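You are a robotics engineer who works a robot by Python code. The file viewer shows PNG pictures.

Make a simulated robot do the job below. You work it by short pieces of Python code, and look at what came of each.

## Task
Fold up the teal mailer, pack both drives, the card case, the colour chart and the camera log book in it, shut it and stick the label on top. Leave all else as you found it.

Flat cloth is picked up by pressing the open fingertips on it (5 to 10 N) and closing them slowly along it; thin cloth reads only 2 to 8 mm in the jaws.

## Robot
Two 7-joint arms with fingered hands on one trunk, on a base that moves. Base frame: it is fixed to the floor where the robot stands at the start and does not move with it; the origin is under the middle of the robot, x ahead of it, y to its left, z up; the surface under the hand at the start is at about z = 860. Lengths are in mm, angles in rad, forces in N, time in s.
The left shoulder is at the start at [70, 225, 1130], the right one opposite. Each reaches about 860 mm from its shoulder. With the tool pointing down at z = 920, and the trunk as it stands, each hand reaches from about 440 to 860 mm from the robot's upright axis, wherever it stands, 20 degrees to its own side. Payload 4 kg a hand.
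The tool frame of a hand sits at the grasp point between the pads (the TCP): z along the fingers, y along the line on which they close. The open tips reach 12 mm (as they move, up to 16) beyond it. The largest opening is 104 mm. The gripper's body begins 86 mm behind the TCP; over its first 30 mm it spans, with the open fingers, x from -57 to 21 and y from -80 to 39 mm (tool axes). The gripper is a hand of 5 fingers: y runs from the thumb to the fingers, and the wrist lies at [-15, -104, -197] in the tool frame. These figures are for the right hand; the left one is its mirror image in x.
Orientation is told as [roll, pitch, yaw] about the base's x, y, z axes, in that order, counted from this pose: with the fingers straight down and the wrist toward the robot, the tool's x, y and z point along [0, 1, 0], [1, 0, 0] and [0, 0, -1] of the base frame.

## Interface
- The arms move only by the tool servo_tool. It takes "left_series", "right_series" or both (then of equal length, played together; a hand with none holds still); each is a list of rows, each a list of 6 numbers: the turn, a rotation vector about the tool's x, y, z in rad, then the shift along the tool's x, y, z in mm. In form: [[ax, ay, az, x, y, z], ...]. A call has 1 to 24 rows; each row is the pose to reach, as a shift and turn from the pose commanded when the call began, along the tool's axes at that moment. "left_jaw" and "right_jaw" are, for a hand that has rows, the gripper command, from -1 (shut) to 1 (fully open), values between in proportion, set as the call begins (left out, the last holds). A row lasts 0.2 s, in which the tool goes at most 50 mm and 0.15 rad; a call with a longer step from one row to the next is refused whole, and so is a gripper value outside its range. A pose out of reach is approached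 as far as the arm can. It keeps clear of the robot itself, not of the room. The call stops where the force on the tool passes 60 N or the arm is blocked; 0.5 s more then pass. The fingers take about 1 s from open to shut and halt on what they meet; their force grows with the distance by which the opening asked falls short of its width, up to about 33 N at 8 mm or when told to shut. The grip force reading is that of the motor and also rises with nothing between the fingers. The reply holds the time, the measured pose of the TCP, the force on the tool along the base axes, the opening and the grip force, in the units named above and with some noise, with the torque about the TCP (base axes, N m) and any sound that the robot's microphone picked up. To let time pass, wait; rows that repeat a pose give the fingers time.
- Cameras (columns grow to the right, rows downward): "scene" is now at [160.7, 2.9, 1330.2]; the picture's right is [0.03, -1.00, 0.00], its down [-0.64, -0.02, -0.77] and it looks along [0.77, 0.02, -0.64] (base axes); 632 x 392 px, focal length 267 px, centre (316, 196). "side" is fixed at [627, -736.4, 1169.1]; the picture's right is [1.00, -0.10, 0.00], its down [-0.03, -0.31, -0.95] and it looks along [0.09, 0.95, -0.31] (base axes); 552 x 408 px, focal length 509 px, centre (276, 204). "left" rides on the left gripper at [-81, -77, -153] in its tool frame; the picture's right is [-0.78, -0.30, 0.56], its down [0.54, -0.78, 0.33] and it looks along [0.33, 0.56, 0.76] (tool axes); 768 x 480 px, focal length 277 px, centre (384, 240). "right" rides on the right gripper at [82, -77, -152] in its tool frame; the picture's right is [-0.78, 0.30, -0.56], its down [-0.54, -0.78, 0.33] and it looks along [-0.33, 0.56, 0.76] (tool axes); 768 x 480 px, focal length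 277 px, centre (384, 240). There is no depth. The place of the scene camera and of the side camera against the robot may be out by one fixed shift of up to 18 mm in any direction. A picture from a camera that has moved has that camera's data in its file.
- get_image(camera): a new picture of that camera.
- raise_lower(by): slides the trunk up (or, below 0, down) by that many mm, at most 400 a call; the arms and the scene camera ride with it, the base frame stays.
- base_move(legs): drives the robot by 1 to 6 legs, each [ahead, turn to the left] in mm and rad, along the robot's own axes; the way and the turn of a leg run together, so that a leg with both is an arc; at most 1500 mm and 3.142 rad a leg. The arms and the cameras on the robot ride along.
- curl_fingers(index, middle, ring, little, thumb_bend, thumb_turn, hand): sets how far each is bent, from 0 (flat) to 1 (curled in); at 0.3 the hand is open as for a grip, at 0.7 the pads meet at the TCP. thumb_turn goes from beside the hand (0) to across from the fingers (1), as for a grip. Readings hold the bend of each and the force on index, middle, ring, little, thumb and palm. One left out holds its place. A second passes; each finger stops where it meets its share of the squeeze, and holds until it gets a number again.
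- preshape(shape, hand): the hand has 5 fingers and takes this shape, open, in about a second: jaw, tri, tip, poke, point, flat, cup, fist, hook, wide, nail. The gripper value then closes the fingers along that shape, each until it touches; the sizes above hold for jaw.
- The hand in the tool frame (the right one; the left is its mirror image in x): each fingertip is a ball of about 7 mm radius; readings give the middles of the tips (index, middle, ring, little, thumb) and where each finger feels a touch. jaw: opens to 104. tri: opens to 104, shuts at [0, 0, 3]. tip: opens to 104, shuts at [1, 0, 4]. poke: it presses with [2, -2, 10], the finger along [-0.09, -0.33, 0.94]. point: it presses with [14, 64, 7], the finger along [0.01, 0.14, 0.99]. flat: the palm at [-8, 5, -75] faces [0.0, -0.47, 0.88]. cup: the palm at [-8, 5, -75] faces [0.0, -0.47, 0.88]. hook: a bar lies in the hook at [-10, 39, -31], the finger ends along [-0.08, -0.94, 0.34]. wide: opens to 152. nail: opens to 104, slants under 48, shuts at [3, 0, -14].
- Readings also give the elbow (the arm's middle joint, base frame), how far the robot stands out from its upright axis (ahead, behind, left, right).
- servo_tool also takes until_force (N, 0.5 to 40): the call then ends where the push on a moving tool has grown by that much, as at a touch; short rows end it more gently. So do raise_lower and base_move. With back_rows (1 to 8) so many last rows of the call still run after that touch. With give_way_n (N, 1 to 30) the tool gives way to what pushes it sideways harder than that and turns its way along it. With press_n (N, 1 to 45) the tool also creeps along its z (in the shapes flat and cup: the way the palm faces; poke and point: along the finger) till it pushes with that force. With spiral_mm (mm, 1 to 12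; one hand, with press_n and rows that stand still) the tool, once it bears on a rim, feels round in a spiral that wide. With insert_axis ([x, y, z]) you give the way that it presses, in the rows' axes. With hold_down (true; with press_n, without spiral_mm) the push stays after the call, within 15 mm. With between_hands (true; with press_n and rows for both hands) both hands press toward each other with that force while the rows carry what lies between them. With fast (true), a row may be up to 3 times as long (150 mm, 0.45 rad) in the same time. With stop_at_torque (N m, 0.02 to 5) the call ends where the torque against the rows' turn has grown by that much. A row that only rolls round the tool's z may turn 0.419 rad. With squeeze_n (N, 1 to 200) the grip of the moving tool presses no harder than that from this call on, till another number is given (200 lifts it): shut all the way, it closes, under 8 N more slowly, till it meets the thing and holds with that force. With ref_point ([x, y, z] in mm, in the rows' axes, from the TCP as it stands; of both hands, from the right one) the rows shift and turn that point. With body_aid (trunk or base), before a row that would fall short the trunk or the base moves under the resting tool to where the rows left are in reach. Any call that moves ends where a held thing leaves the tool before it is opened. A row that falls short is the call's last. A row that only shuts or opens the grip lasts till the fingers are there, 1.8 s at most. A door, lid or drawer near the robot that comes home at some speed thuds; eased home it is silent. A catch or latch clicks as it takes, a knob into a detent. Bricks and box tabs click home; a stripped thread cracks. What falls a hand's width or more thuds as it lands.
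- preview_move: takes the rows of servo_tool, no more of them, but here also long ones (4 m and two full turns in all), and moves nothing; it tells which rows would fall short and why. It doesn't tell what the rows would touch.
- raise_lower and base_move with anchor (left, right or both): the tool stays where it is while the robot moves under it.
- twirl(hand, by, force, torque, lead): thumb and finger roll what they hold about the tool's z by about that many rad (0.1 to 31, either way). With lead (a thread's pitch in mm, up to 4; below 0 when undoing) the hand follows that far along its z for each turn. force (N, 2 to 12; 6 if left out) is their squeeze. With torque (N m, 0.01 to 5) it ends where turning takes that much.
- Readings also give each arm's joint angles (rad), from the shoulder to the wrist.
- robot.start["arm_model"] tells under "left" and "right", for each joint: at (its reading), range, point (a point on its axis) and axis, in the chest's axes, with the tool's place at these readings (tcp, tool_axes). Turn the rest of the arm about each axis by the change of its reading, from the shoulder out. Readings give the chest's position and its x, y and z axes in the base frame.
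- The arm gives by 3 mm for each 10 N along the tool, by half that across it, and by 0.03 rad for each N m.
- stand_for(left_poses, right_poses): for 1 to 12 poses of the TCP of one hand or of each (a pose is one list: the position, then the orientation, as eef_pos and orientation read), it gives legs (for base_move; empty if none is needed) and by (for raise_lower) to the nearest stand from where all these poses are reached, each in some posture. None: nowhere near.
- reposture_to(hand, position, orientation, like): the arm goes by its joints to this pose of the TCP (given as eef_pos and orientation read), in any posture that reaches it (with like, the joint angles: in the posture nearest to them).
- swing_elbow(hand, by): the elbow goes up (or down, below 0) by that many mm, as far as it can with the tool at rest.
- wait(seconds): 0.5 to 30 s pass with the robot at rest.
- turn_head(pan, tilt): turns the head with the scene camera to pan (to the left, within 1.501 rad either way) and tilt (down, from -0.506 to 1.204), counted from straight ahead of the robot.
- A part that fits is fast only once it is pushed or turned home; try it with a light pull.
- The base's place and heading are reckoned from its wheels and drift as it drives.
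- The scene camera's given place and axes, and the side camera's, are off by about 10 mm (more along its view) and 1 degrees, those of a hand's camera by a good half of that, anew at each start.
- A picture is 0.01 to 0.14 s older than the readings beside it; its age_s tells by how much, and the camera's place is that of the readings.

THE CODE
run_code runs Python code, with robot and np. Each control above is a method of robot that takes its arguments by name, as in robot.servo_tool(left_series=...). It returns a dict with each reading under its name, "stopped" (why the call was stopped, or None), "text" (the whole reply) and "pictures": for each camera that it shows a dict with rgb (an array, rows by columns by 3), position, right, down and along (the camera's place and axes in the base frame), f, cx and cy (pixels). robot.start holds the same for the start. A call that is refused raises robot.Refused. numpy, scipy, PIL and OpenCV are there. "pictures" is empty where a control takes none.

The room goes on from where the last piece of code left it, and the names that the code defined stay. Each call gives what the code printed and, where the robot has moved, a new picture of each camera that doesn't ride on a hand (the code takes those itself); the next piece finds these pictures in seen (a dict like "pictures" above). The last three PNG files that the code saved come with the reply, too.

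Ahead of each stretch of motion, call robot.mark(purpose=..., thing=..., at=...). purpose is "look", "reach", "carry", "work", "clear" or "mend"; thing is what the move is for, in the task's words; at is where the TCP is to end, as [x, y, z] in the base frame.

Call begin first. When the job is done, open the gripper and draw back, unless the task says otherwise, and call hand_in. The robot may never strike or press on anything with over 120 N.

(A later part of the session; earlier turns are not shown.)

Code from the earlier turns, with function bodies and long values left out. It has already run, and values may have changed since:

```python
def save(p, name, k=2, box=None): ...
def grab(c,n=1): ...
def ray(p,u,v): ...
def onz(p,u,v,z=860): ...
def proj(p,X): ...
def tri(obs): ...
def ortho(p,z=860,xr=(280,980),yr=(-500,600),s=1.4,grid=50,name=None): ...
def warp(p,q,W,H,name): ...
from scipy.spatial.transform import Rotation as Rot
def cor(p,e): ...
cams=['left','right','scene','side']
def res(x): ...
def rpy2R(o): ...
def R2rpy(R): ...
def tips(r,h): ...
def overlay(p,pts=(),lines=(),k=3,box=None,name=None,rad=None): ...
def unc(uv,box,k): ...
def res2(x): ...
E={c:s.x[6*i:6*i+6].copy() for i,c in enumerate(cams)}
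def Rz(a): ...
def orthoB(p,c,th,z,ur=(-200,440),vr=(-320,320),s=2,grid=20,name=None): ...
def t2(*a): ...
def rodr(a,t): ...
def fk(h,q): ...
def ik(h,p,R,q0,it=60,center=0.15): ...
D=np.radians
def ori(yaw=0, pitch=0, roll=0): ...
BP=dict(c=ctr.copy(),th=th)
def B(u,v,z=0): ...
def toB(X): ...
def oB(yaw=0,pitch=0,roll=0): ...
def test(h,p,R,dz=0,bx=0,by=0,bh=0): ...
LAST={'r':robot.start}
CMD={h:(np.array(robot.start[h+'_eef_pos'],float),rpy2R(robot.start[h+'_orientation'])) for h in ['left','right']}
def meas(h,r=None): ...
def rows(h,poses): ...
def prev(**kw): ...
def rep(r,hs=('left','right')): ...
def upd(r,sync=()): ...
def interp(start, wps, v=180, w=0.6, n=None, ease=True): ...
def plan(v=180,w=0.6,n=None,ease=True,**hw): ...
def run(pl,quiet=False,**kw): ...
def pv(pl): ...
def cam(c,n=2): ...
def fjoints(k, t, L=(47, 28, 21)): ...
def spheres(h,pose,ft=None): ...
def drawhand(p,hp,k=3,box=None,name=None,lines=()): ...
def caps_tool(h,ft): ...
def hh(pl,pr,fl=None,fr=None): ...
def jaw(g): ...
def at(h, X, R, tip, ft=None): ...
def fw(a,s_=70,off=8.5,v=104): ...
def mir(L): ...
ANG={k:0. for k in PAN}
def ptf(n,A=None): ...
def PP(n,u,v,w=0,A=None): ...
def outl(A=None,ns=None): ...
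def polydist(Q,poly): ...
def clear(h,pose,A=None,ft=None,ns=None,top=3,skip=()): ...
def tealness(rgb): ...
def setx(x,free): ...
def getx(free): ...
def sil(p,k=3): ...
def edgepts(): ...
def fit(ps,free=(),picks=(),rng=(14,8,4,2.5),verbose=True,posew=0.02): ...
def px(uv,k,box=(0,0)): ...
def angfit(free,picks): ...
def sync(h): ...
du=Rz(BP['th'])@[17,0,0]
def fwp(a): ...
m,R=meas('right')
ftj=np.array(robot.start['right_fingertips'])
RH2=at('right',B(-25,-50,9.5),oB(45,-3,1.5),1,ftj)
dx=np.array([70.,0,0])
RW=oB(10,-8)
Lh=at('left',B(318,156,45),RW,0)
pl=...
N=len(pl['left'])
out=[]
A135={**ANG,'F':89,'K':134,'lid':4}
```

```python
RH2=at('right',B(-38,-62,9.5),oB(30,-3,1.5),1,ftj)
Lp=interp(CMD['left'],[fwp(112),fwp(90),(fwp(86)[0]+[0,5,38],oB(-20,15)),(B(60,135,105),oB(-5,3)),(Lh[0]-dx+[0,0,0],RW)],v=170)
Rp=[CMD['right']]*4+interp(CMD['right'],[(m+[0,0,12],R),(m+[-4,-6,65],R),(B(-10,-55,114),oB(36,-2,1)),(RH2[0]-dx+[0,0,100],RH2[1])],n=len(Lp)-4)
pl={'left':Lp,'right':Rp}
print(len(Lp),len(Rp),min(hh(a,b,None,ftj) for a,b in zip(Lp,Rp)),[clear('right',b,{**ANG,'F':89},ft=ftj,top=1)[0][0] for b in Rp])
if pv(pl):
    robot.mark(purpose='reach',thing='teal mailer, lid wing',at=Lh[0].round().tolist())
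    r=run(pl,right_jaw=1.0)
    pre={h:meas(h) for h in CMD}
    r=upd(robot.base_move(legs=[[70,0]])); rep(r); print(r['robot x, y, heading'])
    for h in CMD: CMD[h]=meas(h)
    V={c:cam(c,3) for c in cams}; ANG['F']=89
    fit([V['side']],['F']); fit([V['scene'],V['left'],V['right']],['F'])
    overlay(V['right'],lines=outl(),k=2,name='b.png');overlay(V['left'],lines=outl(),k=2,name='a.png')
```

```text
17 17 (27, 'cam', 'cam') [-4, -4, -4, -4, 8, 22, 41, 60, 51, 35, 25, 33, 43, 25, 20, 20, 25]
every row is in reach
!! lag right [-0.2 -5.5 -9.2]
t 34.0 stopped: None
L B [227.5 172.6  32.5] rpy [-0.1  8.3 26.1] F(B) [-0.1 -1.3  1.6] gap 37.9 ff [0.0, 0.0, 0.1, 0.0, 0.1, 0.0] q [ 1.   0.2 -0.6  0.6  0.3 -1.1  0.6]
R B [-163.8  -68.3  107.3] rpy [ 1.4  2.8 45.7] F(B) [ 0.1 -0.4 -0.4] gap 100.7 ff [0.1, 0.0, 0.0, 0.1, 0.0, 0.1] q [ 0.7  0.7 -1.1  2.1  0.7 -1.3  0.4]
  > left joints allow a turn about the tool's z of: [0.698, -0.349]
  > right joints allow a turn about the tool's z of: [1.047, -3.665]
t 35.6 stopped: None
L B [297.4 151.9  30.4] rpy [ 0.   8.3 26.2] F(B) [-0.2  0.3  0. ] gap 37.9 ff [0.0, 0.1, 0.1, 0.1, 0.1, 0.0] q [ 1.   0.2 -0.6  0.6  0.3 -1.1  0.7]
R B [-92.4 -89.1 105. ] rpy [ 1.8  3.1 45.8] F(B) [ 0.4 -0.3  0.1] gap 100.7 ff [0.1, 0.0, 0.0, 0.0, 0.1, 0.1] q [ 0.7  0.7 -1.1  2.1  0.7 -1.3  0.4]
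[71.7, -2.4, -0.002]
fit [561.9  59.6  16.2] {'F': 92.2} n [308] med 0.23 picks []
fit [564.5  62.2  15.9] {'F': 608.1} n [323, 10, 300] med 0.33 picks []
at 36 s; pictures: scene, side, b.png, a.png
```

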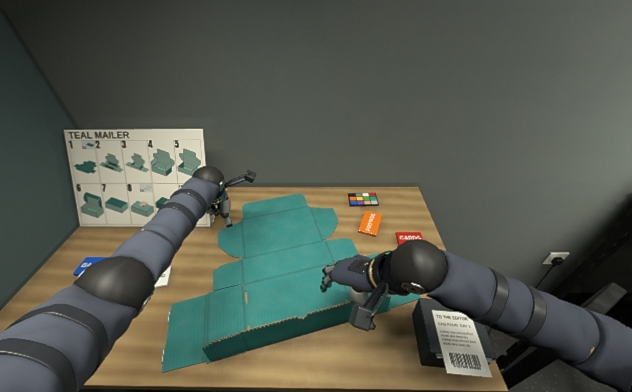

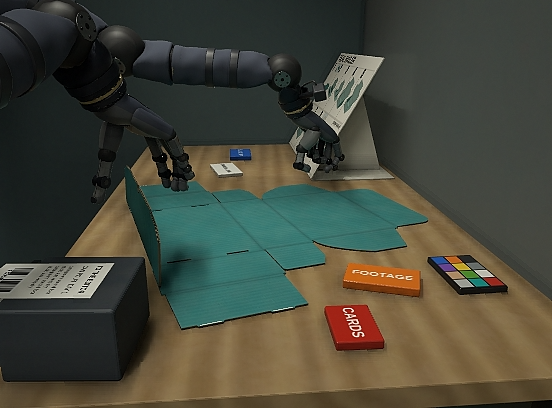

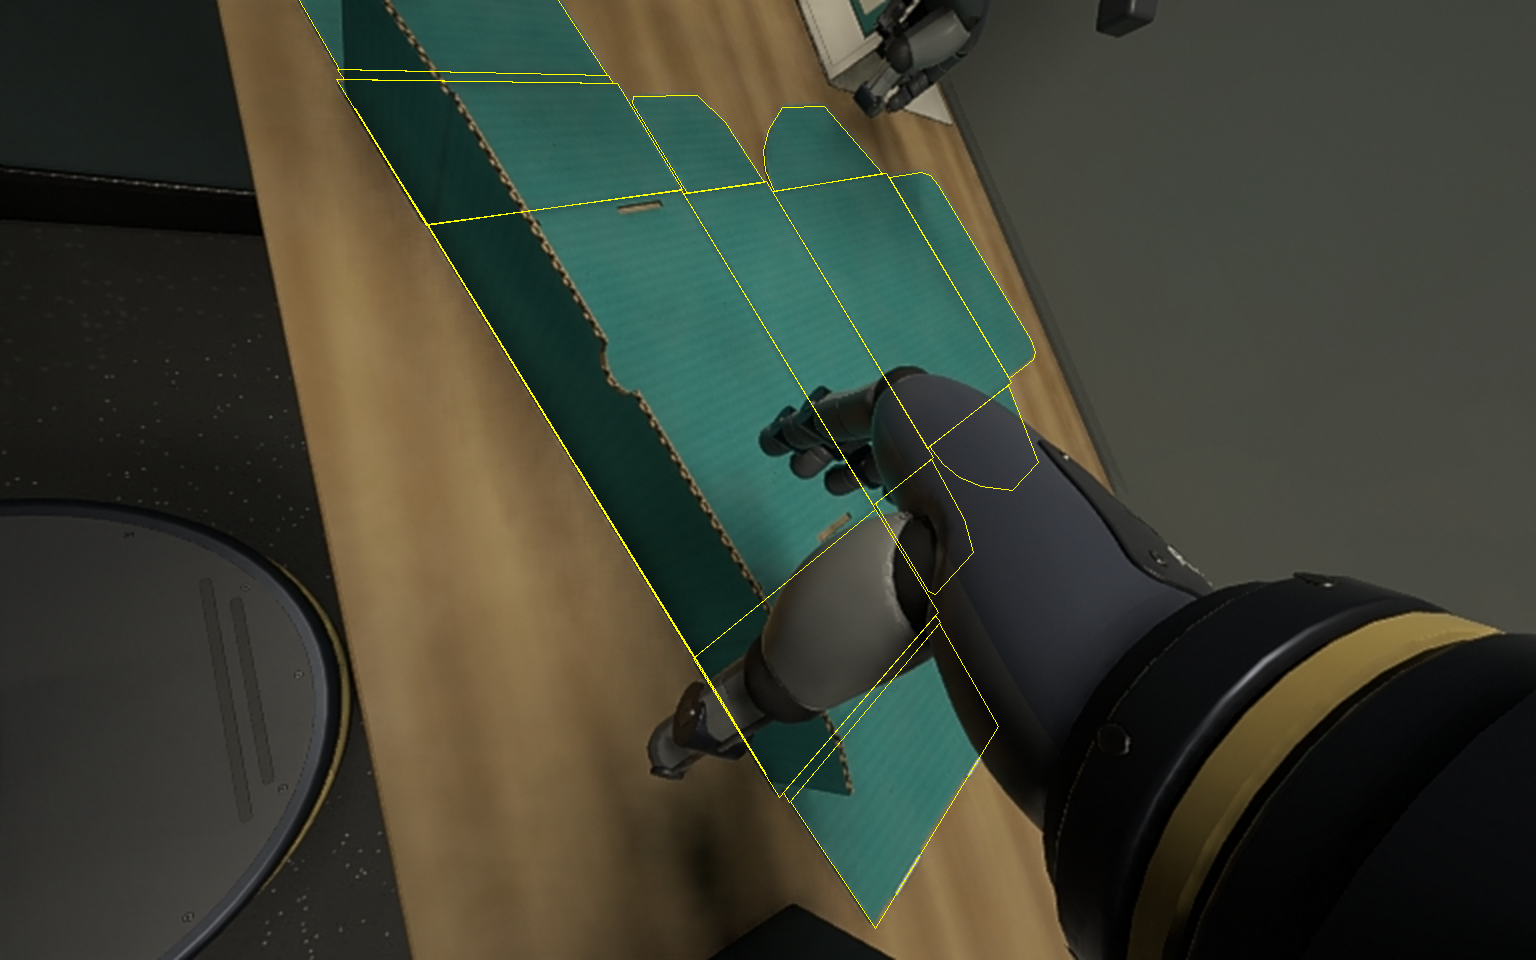

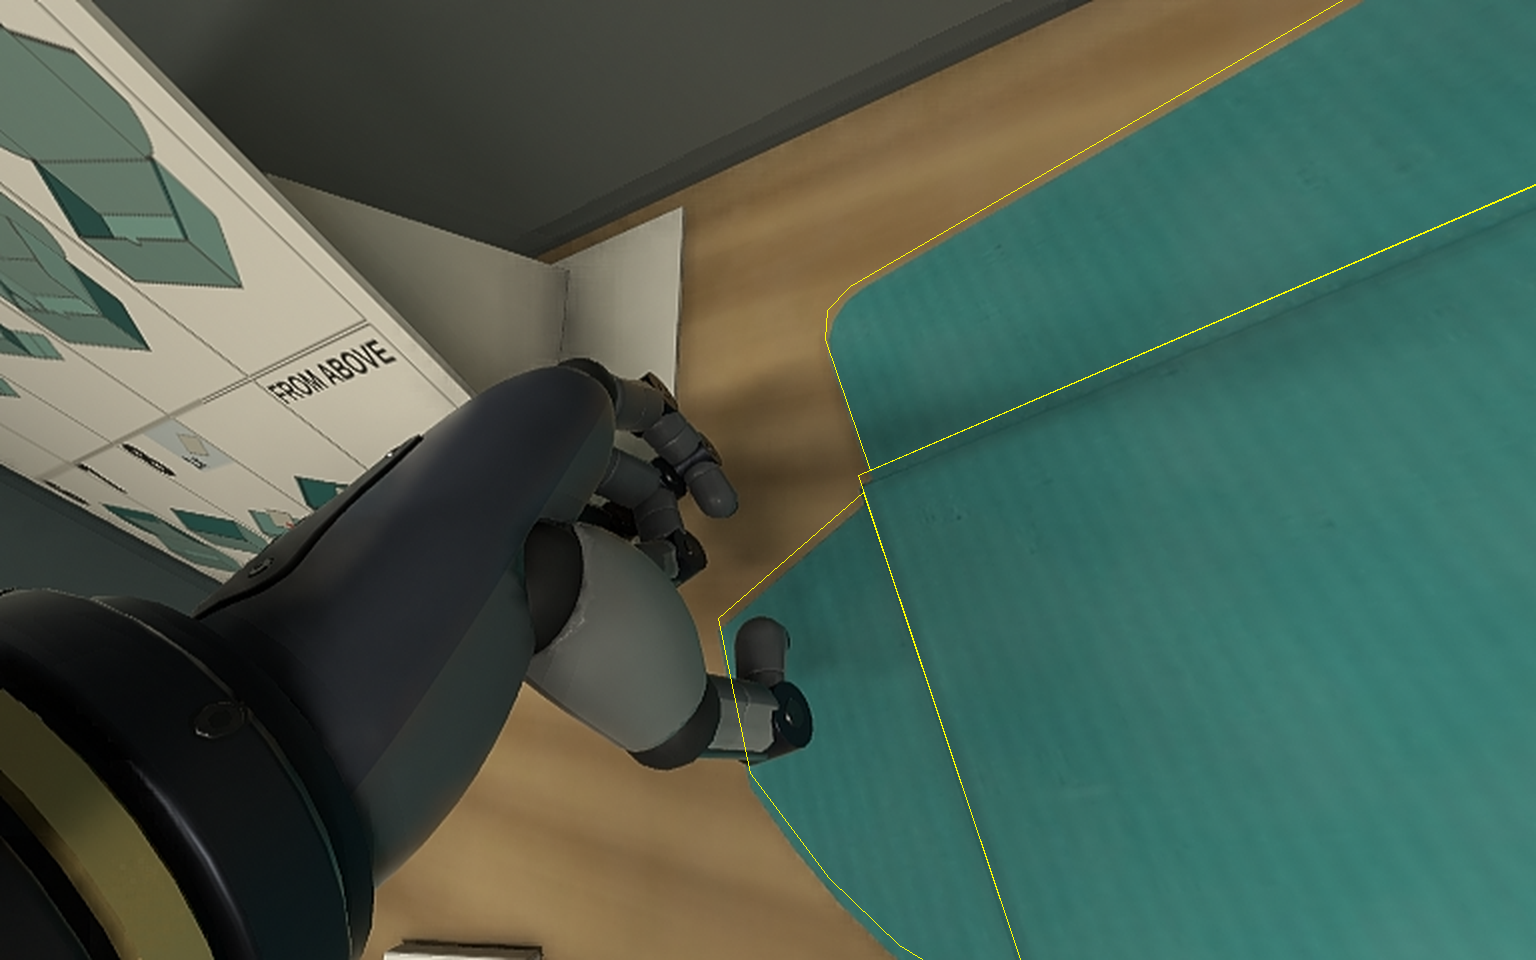

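```python
def sync(h):
    r=LAST['r']; p,R=meas(h); F=np.array(r.get(h+'_mean force',r[h+'_wrist_force']))@R
    CMD[h]=(p-(R@(F*[.2,.2,.55]) if np.linalg.norm(F)>2 else 0),R)
ANG['F']=91
angfit(['F'],[(V['right'],'F',(-163.5,11),px((604,345),2)),(V['right'],'F',(-163.5,-11),px((637,394),2)),(V['right'],'eFR',(-146,-199.5),px((851,793),2))])
SFIX=np.array([2.,2.,0])
def cam(c,n=2):
    p=cor(grab(c,n),E[c])
    if c=='side':
        A=Rz(D(SFIX[2])); c0=np.array([560,60,0.]); p['position']=A@(p['position']-c0)+c0+[SFIX[0],SFIX[1],0]
        for k in ('right','down','along'): p[k]=A@p[k]
    return p
RH2=at('right',B(-38,-62,9.5),oB(30,-3,1.5),1,ftj); RW=oB(12,-8)
pl=plan(left=[at('left',B(316,155,13),RW,0)],right=[(RH2[0]+[0,0,60],RH2[1]),(RH2[0]+[0,0,4],RH2[1])],v=110)
print([clear('right',b,ft=ftj,top=1,ns=['F','eFR'])[0][0] for b in pl['right']])
if pv(pl):
    robot.mark(purpose='reach',thing='teal mailer, base and lid wing',at=pl['left'][-1][0].round().tolist())
    r=run(pl)
    robot.mark(purpose='work',thing='teal mailer, hold the base down',at=RH2[0].round().tolist())
    p,R=CMD['right']; r=run({'right':[(p+[0,0,-5],R),(p+[0,0,-9],R)]+[(p+[0,0,-11],R)]*3},press_n=22,hold_down=True); print(toB(tips(r,'right')))
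    robot.mark(purpose='reach',thing='teal mailer, lid wing',at=pl['left'][-1][0].round().tolist())
    p,R=CMD['left']; r=run({'left':[(p+[0,0,-2],R)]+[(p+[0,0,-3.5],R)]*4},press_n=3); print(toB(tips(r,'left')))
    V={c:cam(c,3) for c in cams}; fit([V['scene'],V['side'],V['left'],V['right']],[])
    overlay(V['left'],lines=outl(),k=5,box=(290,180,520,400),name='a.png'); overlay(V['side'],k=12,box=(270,130,380,210),name='b.png')
```

```text
{'F': 92.7} [-0.5 -2.7 -2.1 -2.9  1.6  0.2]
[23, 22, 23, 13, 6]
every row is in reach
!! lag left [-4.9 -0.7  5.8]
t 37.8 stopped: None
L B [283.4 152.1   9. ] rpy [-0.2  8.  27.5] F(B) [0.5 0.2 1. ] gap 37.9 ff [0.1, 0.0, 0.1, 0.1, 0.0, 0.0] q [ 1.   0.2 -0.6  0.6  0.3 -1.1  0.7]
R B [-97.1 -81.6  24.6] rpy [ 1.5  2.9 46. ] F(B) [-0.5  0.1  0.1] gap 100.7 ff [0.0, 0.0, 0.1, 0.0, 0.1, 0.0] q [ 0.6  0.6 -1.1  2.   0.6 -1.1  0.4]
  > left joints allow a turn about the tool's z of: [0.698, -0.349]
  > right joints allow a turn about the tool's z of: [1.571, -3.491]
t 39.3 stopped: None
R B [-94.8 -79.4  13.6] rpy [ 0.8 -0.6 46. ] F(B) [-5.2 -4.2 24. ] gap 100.1 ff [0.0, 24.5, 0.1, 0.0, 0.1, 0.1] q [ 0.6  0.6 -1.1  2.   0.5 -1.   0.4]
  > left_mean force: [-0.13, -0.14, 0.13]
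  > right_mean force: [-3.13, -4.45, 22.48]
  > right_touch: [-, [-11.5, 58.6, 12.6], -, -, -]
  > right joints allow a turn about the tool's z of: [1.745, -3.491]
[[ -46.51  -45.33   11.06]
 [ -40.08  -60.66   10.61]
 [ -28.82  -73.61   13.81]
 [ -23.74  -88.99   32.26]
 [-146.6  -108.57   10.81]]
t 40.8 stopped: None
L B [279.3 152.3   1.2] rpy [-0.2  7.8 27.4] F(B) [-0.3  1.1 -0.4] gap 37.9 ff [0.0, 0.0, 0.0, 0.0, 0.0, 0.1] q [ 1.   0.2 -0.6  0.6  0.3 -1.   0.7]
  > left_mean force: [0.09, 0.08, 0.23]
  > right_mean force: [-5.12, -6.24, 22.44]
  > right_touch: [-, [-12.0, 61.2, 11.2], -, -, -]
  > left joints allow a turn about the tool's z of: [0.698, -0.349]
[[307.04 155.58  11.13]
 [280.3  161.67  48.33]
 [274.65 177.28  56.38]
 [272.67 188.84  63.46]
 [255.18 146.87  19.43]]
fit [564.   60.7  16. ] {} n [249, 273, 23, 164] med 0.36 picks []
at 41 s; pictures: scene, side, a.png, b.png
```

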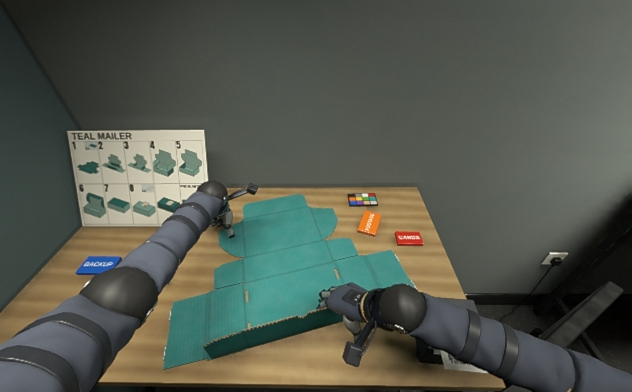

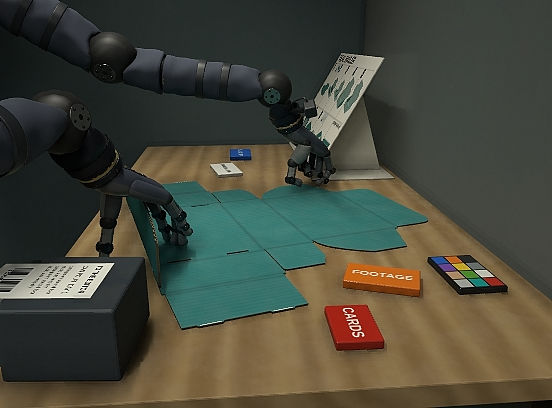

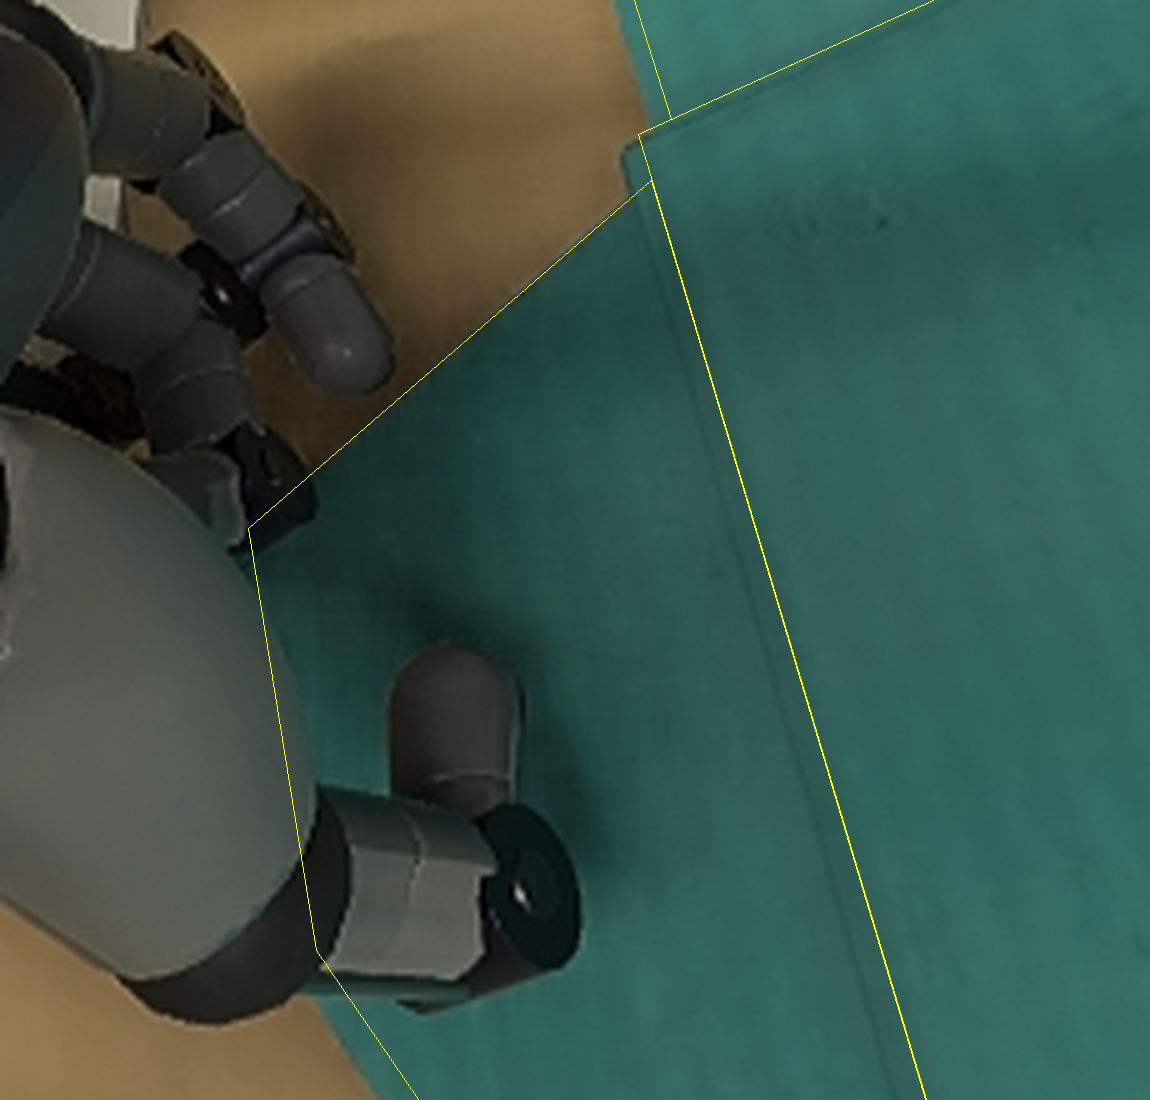

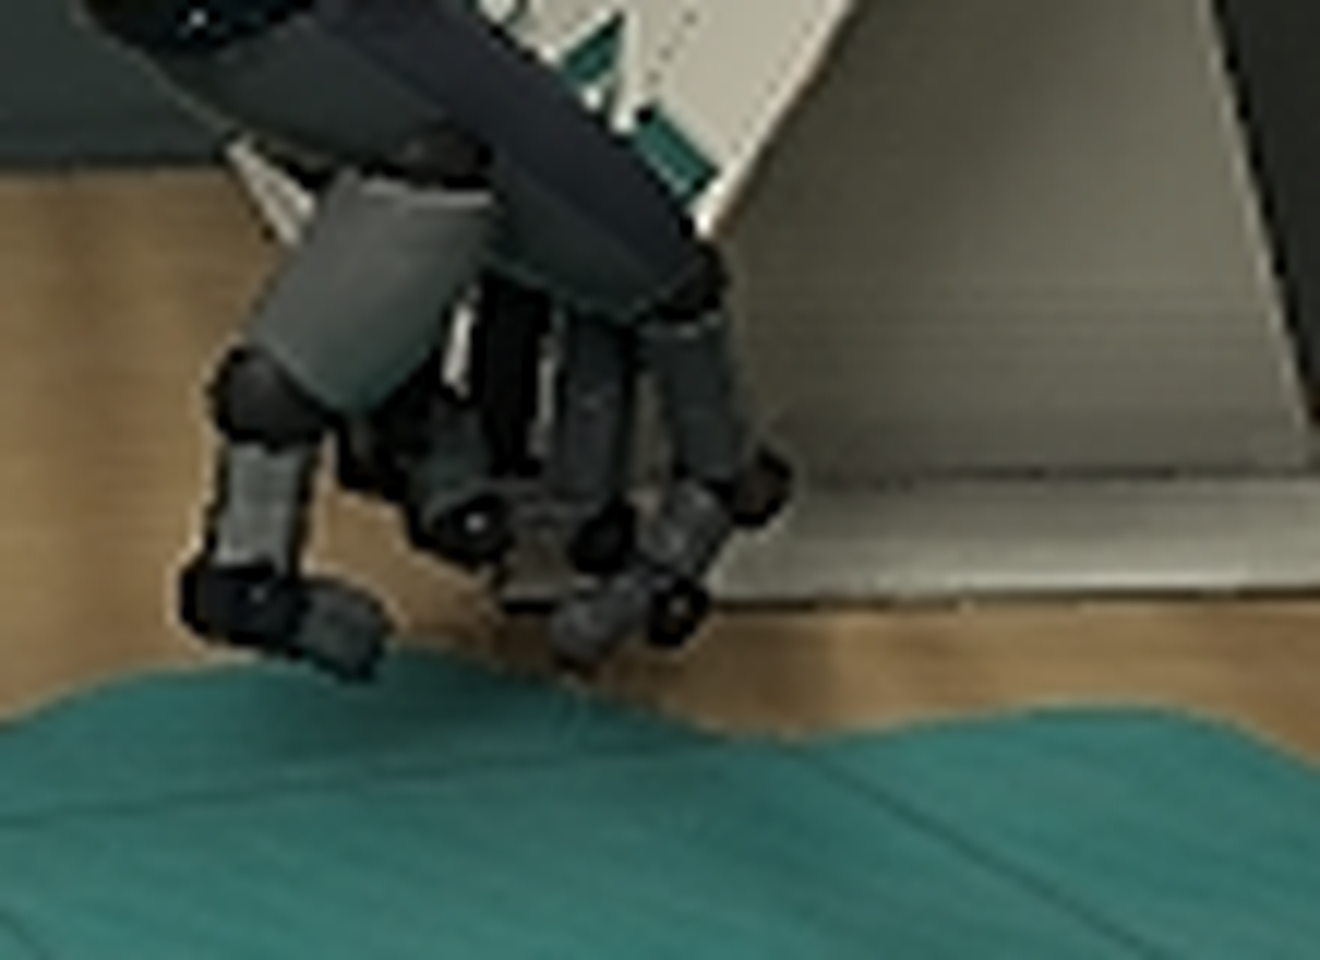

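```python
def dB(u,v,z): return Rz(BP['th'])@np.array([u,v,z],float)
p,R=CMD['left']; r=run({'left':[(p+dB(6,2,0.5),R),(p+dB(9,3,0),R)]}); print(toB(tips(r,'left'))[0])
p,R=CMD['left']; r=run({'left':[(p+dB(0,0,-2),R)]+[(p+dB(0,0,-3),R)]*4},press_n=3); print(toB(tips(r,'left'))[0],r.get('left_touch'))
```

```text
t 41.7 stopped: None
L B [289.6 155.6   2.5] rpy [-0.2  7.8 27.4] F(B) [ 0.5  0.2 -0.4] gap 37.9 ff [0.1, 0.0, 0.1, 0.1, 0.1, 0.1] q [ 1.   0.2 -0.6  0.5  0.3 -1.   0.7]
  > right_touch: [-, [-12.3, 60.6, 11.4], -, -, -]
  > left joints allow a turn about the tool's z of: [0.524, -0.175]
[317.31 158.87  12.43]
t 43.2 stopped: None
L B [290.1 155.3  -3.5] rpy [-0.4  7.4 27.5] F(B) [-0.2  0.5  4.9] gap 37.0 ff [4.3, 0.0, 0.0, 0.0, 0.1, 0.0] q [ 1.   0.2 -0.6  0.4  0.3 -0.9  0.7]
  > left_mean force: [-0.38, 0.4, 2.98]
  > left_touch: [[-5.1, 27.8, -6.9], -, -, -, -]
  > right_mean force: [-5.25, -7.13, 22.97]
  > right_touch: [-, [-11.5, 62.4, 11.9], -, -, -]
  > left joints allow a turn about the tool's z of: [0.524, -0.175]
[316.58 158.59   7.35] [[-5.1, 27.8, -6.9], None, None, None, None]
at 43 s; pictures: scene, side
```

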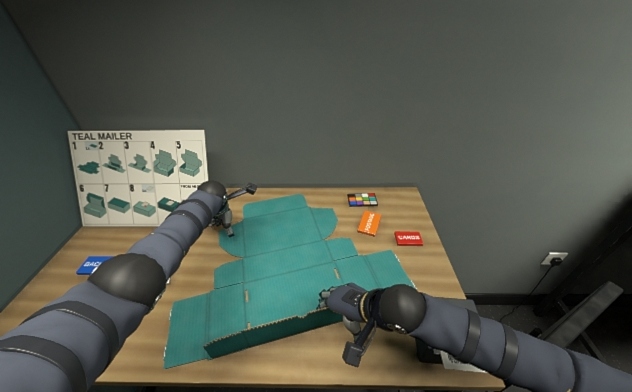

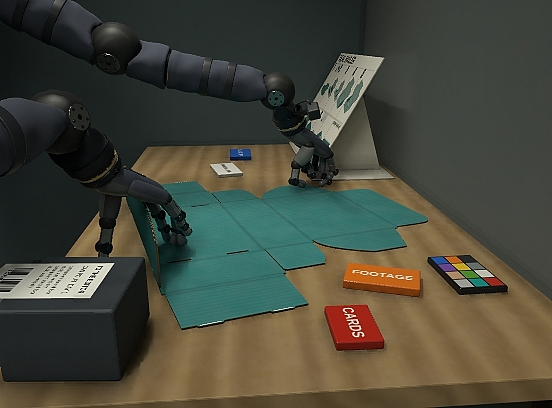

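```python
robot.mark(purpose='work',thing='teal mailer, get under the lid wing',at=(meas('left')[0]+dB(-14,-4,0)).round().tolist())
p,R=CMD['left']; r=run({'left':[(p+dB(-14.3,-4,0)*f,R) for f in (.2,.4,.55,.7,.85,1,1,1)]},press_n=3); print(toB(tips(r,'left'))[0],r['left_fingertips'][0])
V={c:cam(c,3) for c in cams}; fit([V['scene'],V['side'],V['left'],V['right']],[])
overlay(V['left'],lines=outl(),k=5,box=(290,180,520,400),name='a.png'); overlay(V['side'],k=12,box=(270,130,380,210),name='b.png')
```

```text
t 45.3 stopped: None
L B [277.7 151.8  -2.5] rpy [-0.3  7.6 27.4] F(B) [ 4.5 -0.3  2.1] gap 40.8 ff [4.5, 0.0, 0.0, 0.0, 0.1, 0.0] q [ 0.9  0.2 -0.6  0.6  0.3 -1.   0.7]
  > left_mean force: [3.41, 1.22, 2.4]
  > left_touch: [[-3.1, 23.4, -8.1], -, -, -, -]
  > right_mean force: [-5.93, -7.99, 23.65]
  > right_touch: [-, [-11.7, 61.9, 13.0], -, -, -]
  > left joints allow a turn about the tool's z of: [0.698, -0.349]
[306.97 157.56   6.93] [-0.2, 28.3, -13.3]
fit [564.2  61.3  16. ] {} n [247, 270, 36, 163] med 0.37 picks []
at 45 s; pictures: scene, side, a.png, b.png
```

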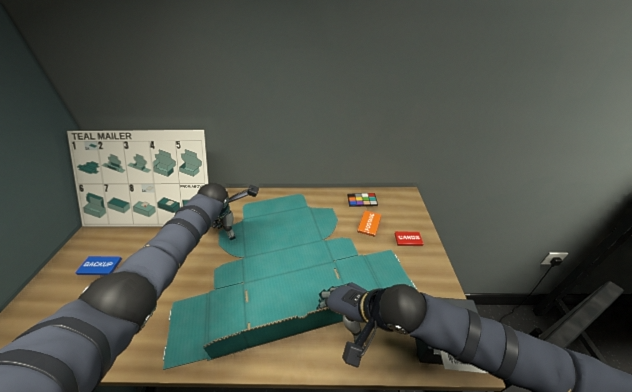

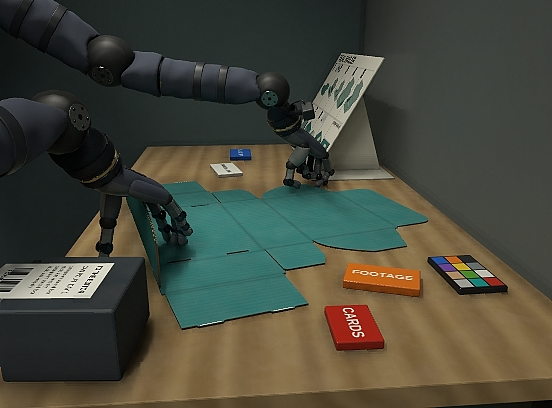

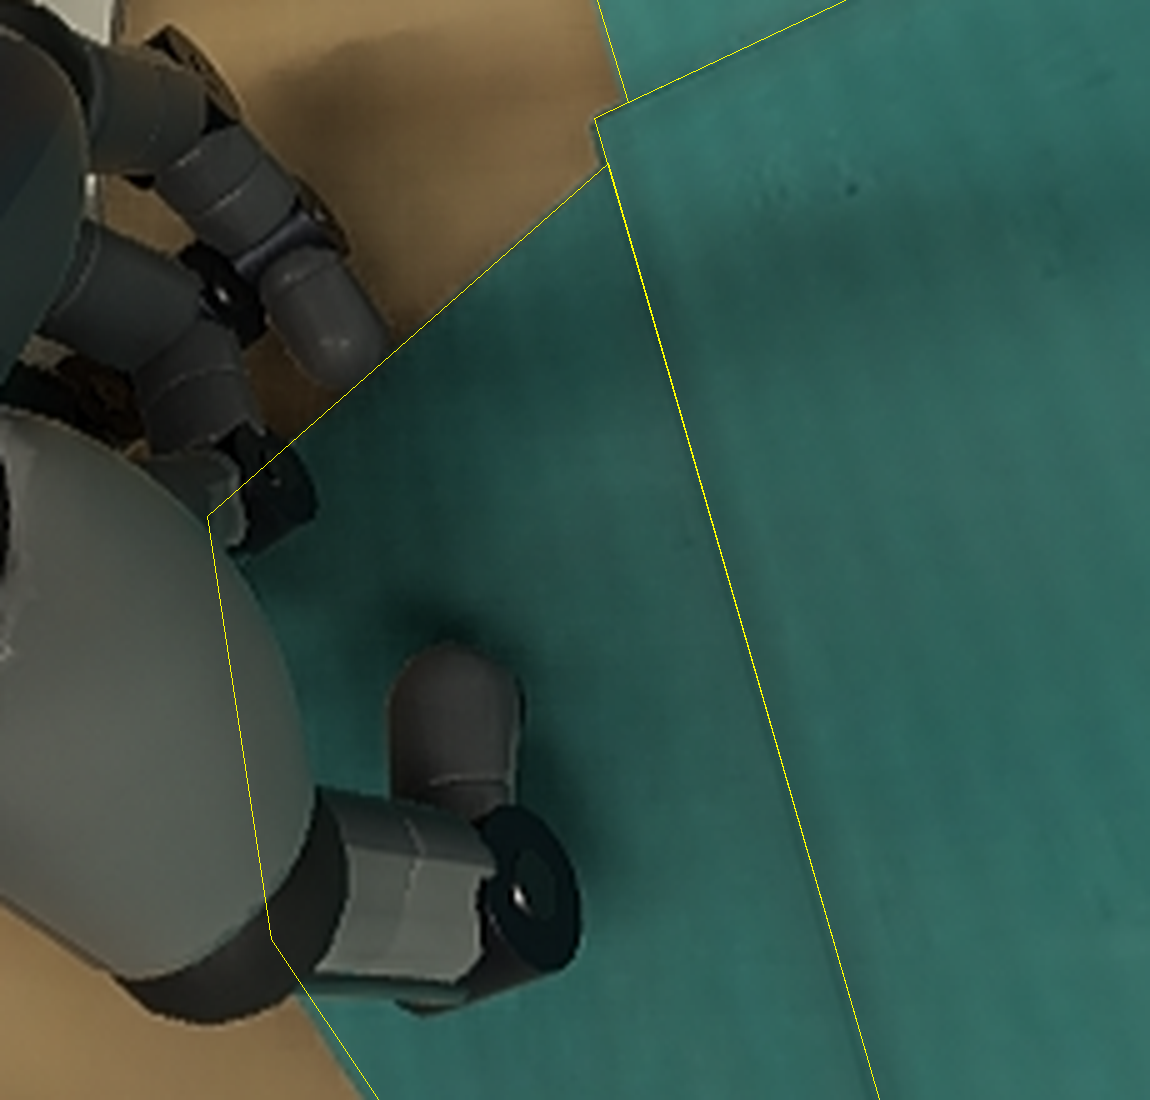

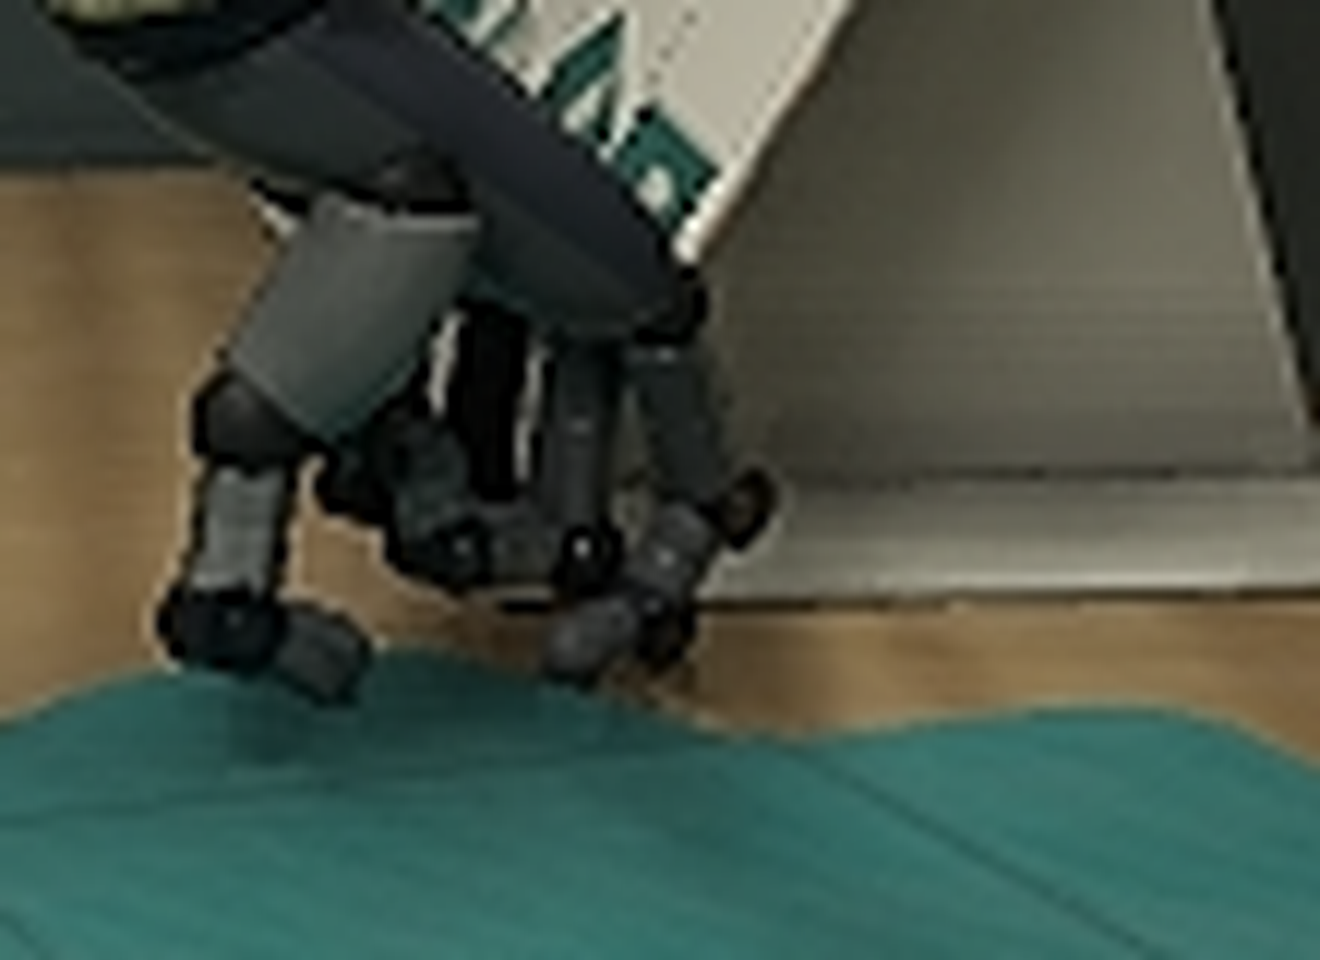

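```python
def gam(p,g=0.6):
    q=dict(p); q['rgb']=(255*(p['rgb']/255.)**g).astype(np.uint8); return q
L=cam('left',8); overlay(gam(L),k=16,box=(325,215,395,285),name='a.png')
```

```text
at 45 s; pictures: a.png
```

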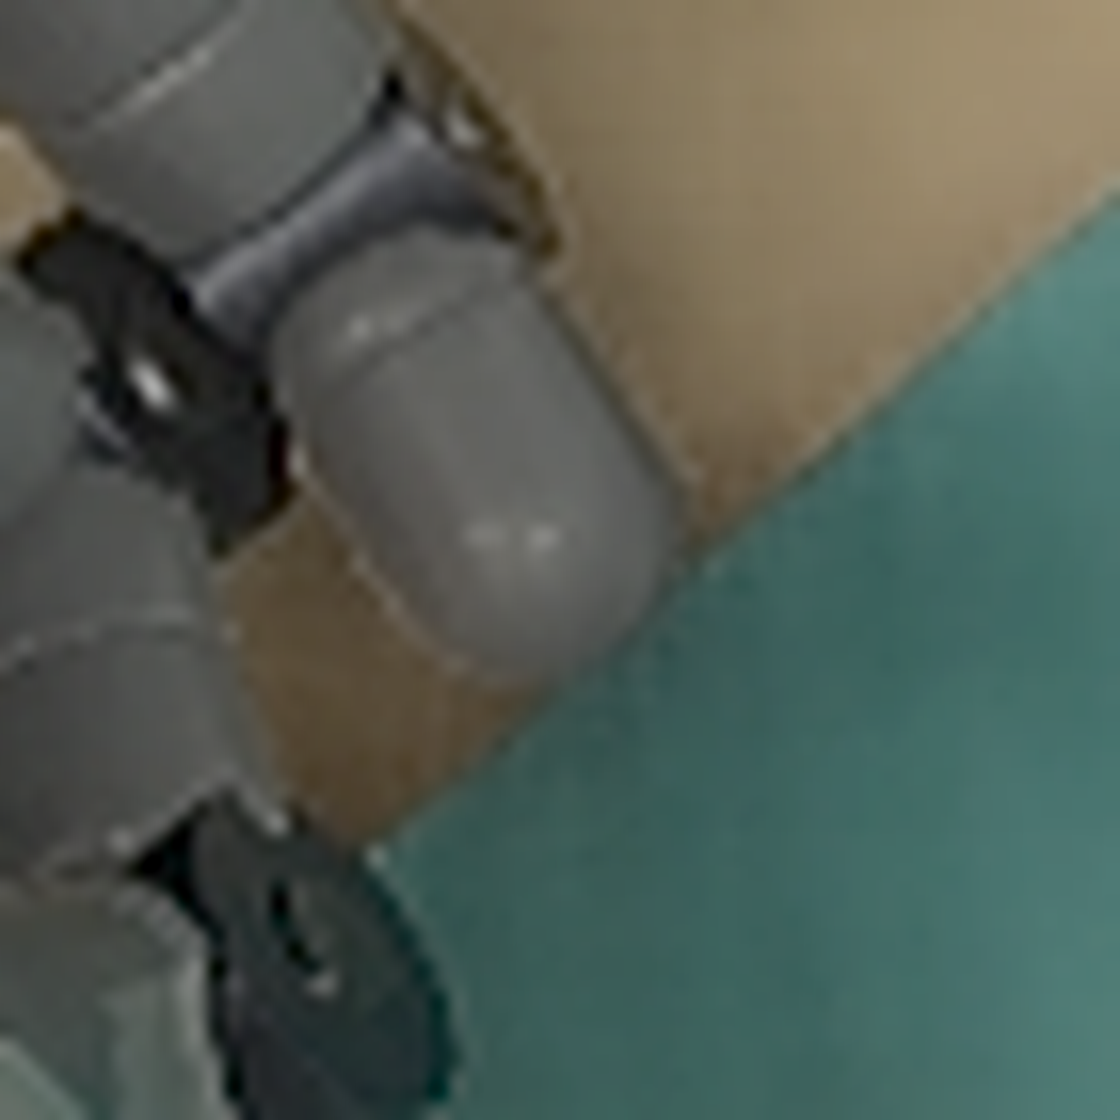

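```python
robot.mark(purpose='work',thing='teal mailer, raise the back wall and lid',at=(meas('left')[0]+dB(-3,-1,14)).round().tolist())
p,R=CMD['left']; r=run({'left':[(p+dB(*d),R) for d in [(-1,-.3,2),(-1.5,-.5,5),(-2,-.6,9),(-2.5,-.8,14),(-2.5,-.8,14),(-2.5,-.8,14)]]}); print(toB(tips(r,'left'))[0],r['left_fingertips'][0])
V={c:cam(c,3) for c in cams}
overlay(gam(V['left']),lines=outl(),k=5,box=(290,180,520,400),name='a.png'); overlay(gam(V['side']),k=8,box=(270,130,450,250),name='b.png')
```

```text
t 47.0 stopped: None
L B [276.  153.9   9.6] rpy [-0.2  7.6 27.9] F(B) [ 6.9  2.2 -0.3] gap 40.5 ff [8.2, 0.0, 0.1, 0.0, 0.0, 0.0] q [ 0.9  0.3 -0.6  0.7  0.3 -1.1  0.7]
  > left_mean force: [6.08, 4.14, 0.08]
  > left_touch: [[-4.8, 23.9, -7.2], -, -, -, -]
  > right_mean force: [-5.91, -6.38, 21.18]
  > right_touch: [-, [-12.6, 66.8, 9.9], -, -, -]
  > left joints allow a turn about the tool's z of: [0.873, -0.524]
[303.99 158.14  19.97] [-1.7, 26.7, -14.0]
at 47 s; pictures: scene, side, a.png, b.png
```

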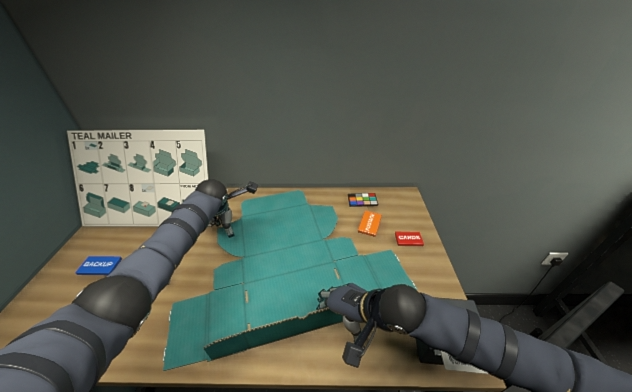

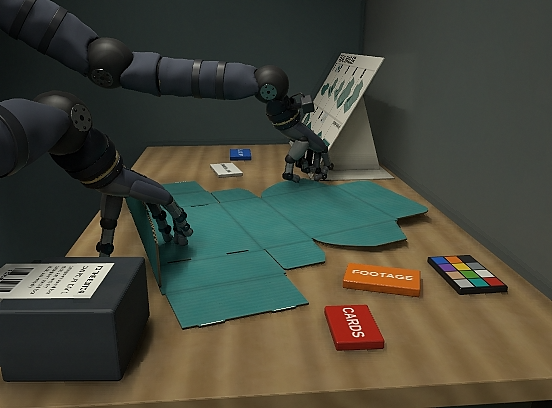

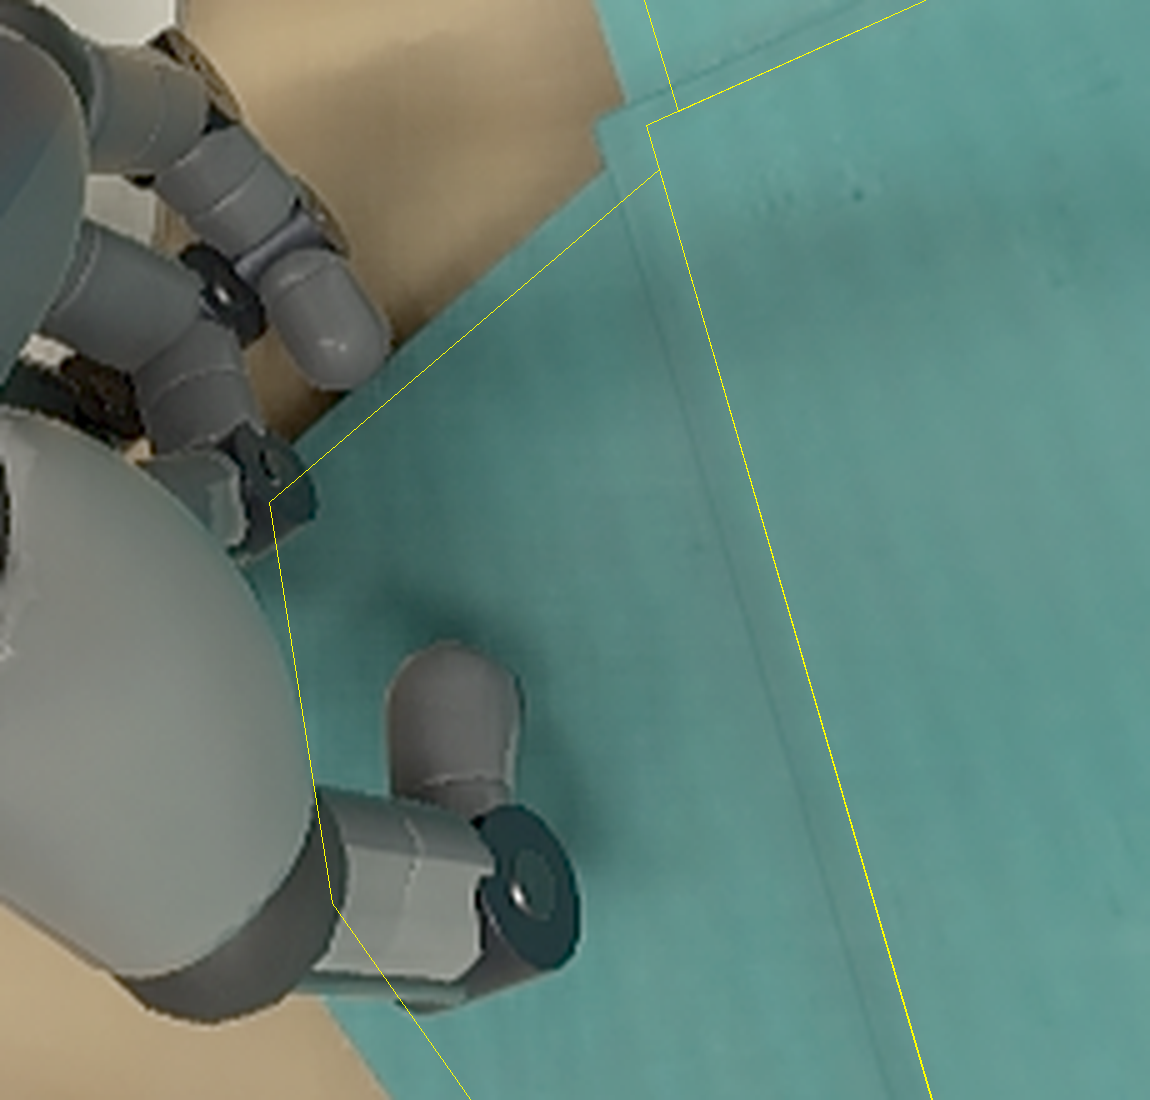

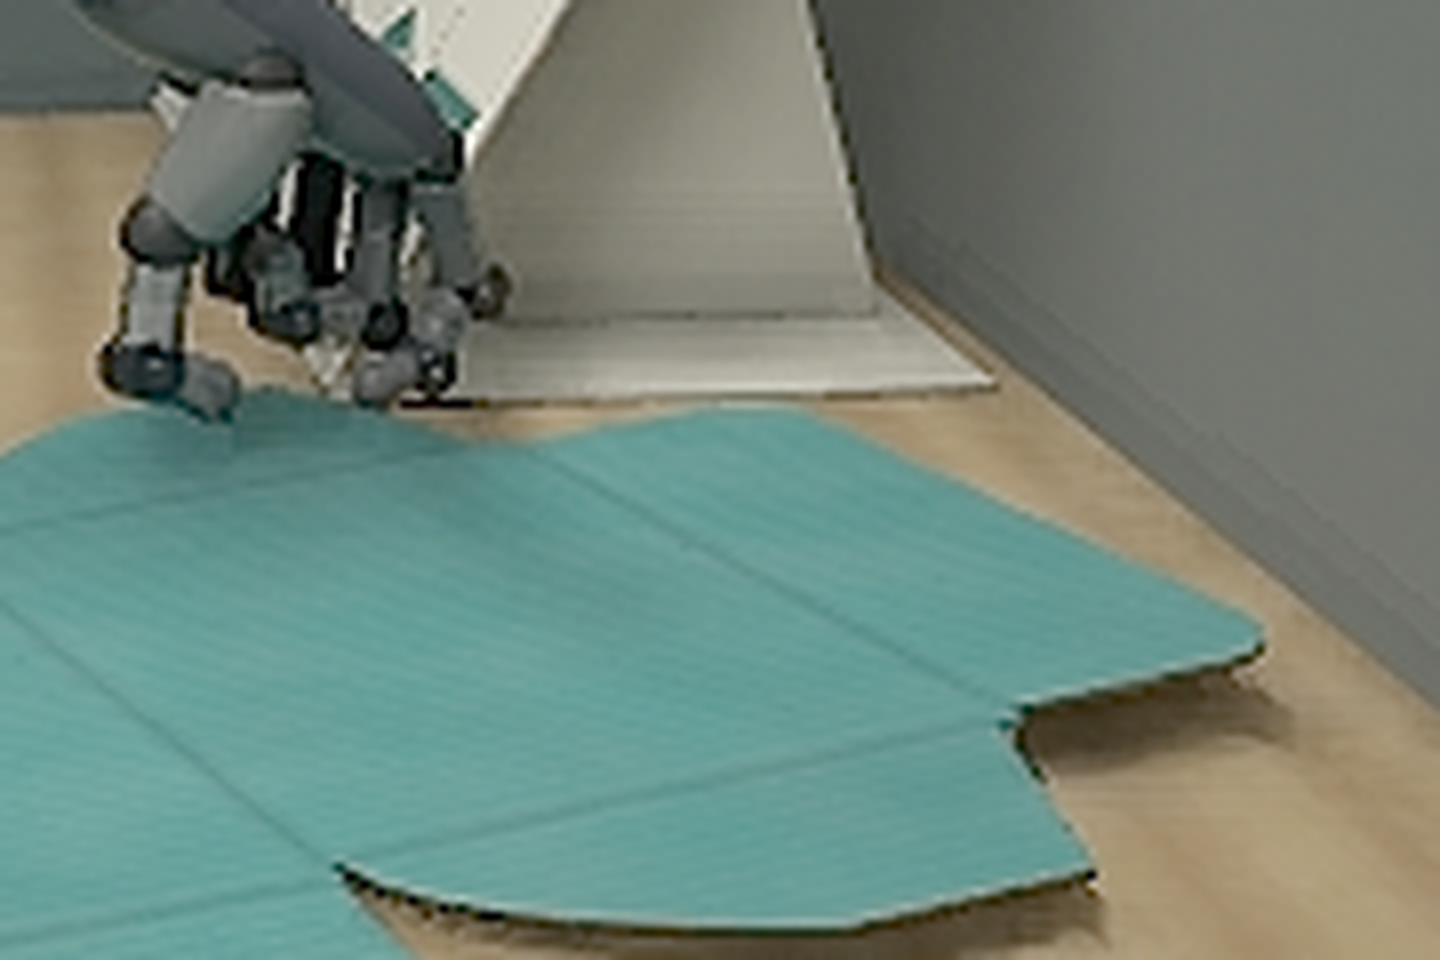

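```python
def arcK(a0,a1,rad,n,Rend=None,ease=(0,0)):
    p,R=CMD['left']; out=[]; t0=p+R@np.array(LAST['r']['left_fingertips'][0]); ft=np.array(LAST['r']['left_fingertips'][0])
    rv=Rot.from_matrix((R if Rend is None else Rend)@R.T).as_rotvec()
    for i in range(1,n+1):
        f=i/n; a=D(a0+(a1-a0)*f); Ri=Rot.from_rotvec(rv*f).as_matrix()@R
        out.append((t0+dB(rad*(np.cos(a)-np.cos(D(a0))),0,rad*(np.sin(a)-np.sin(D(a0))))-Ri@ft,Ri))
    return out
pl={'left':arcK(3.5,33,219,10)}
ax=CMD['left'][1].T@dB(-np.cos(D(18)),0,-np.sin(D(18)))
robot.mark(purpose='work',thing='teal mailer, raise the back wall and lid',at=pl['left'][-1][0].round().tolist())
try:
    r=run(pl,press_n=4,insert_axis=ax.tolist()); print(toB(tips(r,'left'))[0])
    V={c:cam(c,2) for c in cams}; ANG['K']=28;ANG['lid']=6;ANG['WL']=4; fit([V['scene'],V['side'],V['right']],['K','lid'])
    overlay(gam(V['left']),lines=outl(),k=2,name='a.png'); overlay(gam(V['side']),lines=outl(),k=3,name='b.png')
except robot.Refused as e: print(e)
```

```text
t 49.5 stopped: None
L B [239.1 150.7 115.5] rpy [-0.2  7.6 27.7] F(B) [-0.1  0.7 -0.4] gap 37.3 ff [0.1, 0.0, 0.1, 0.0, 0.0, 0.0] q [ 0.9  0.4 -0.5  1.2  0.3 -1.5  0.8]
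  > right_touch: [-, [-13.4, 63.6, 11.0], -, -, -]
  > left joints allow a turn about the tool's z of: [1.571, -1.047]
[266.29 155.11 125.17]
fit [563.8  61.2  16.4] {'K': 0.9, 'lid': -1.5} n [214, 206, 103] med 0.35 picks []
at 49 s; pictures: scene, side, a.png, b.png
```

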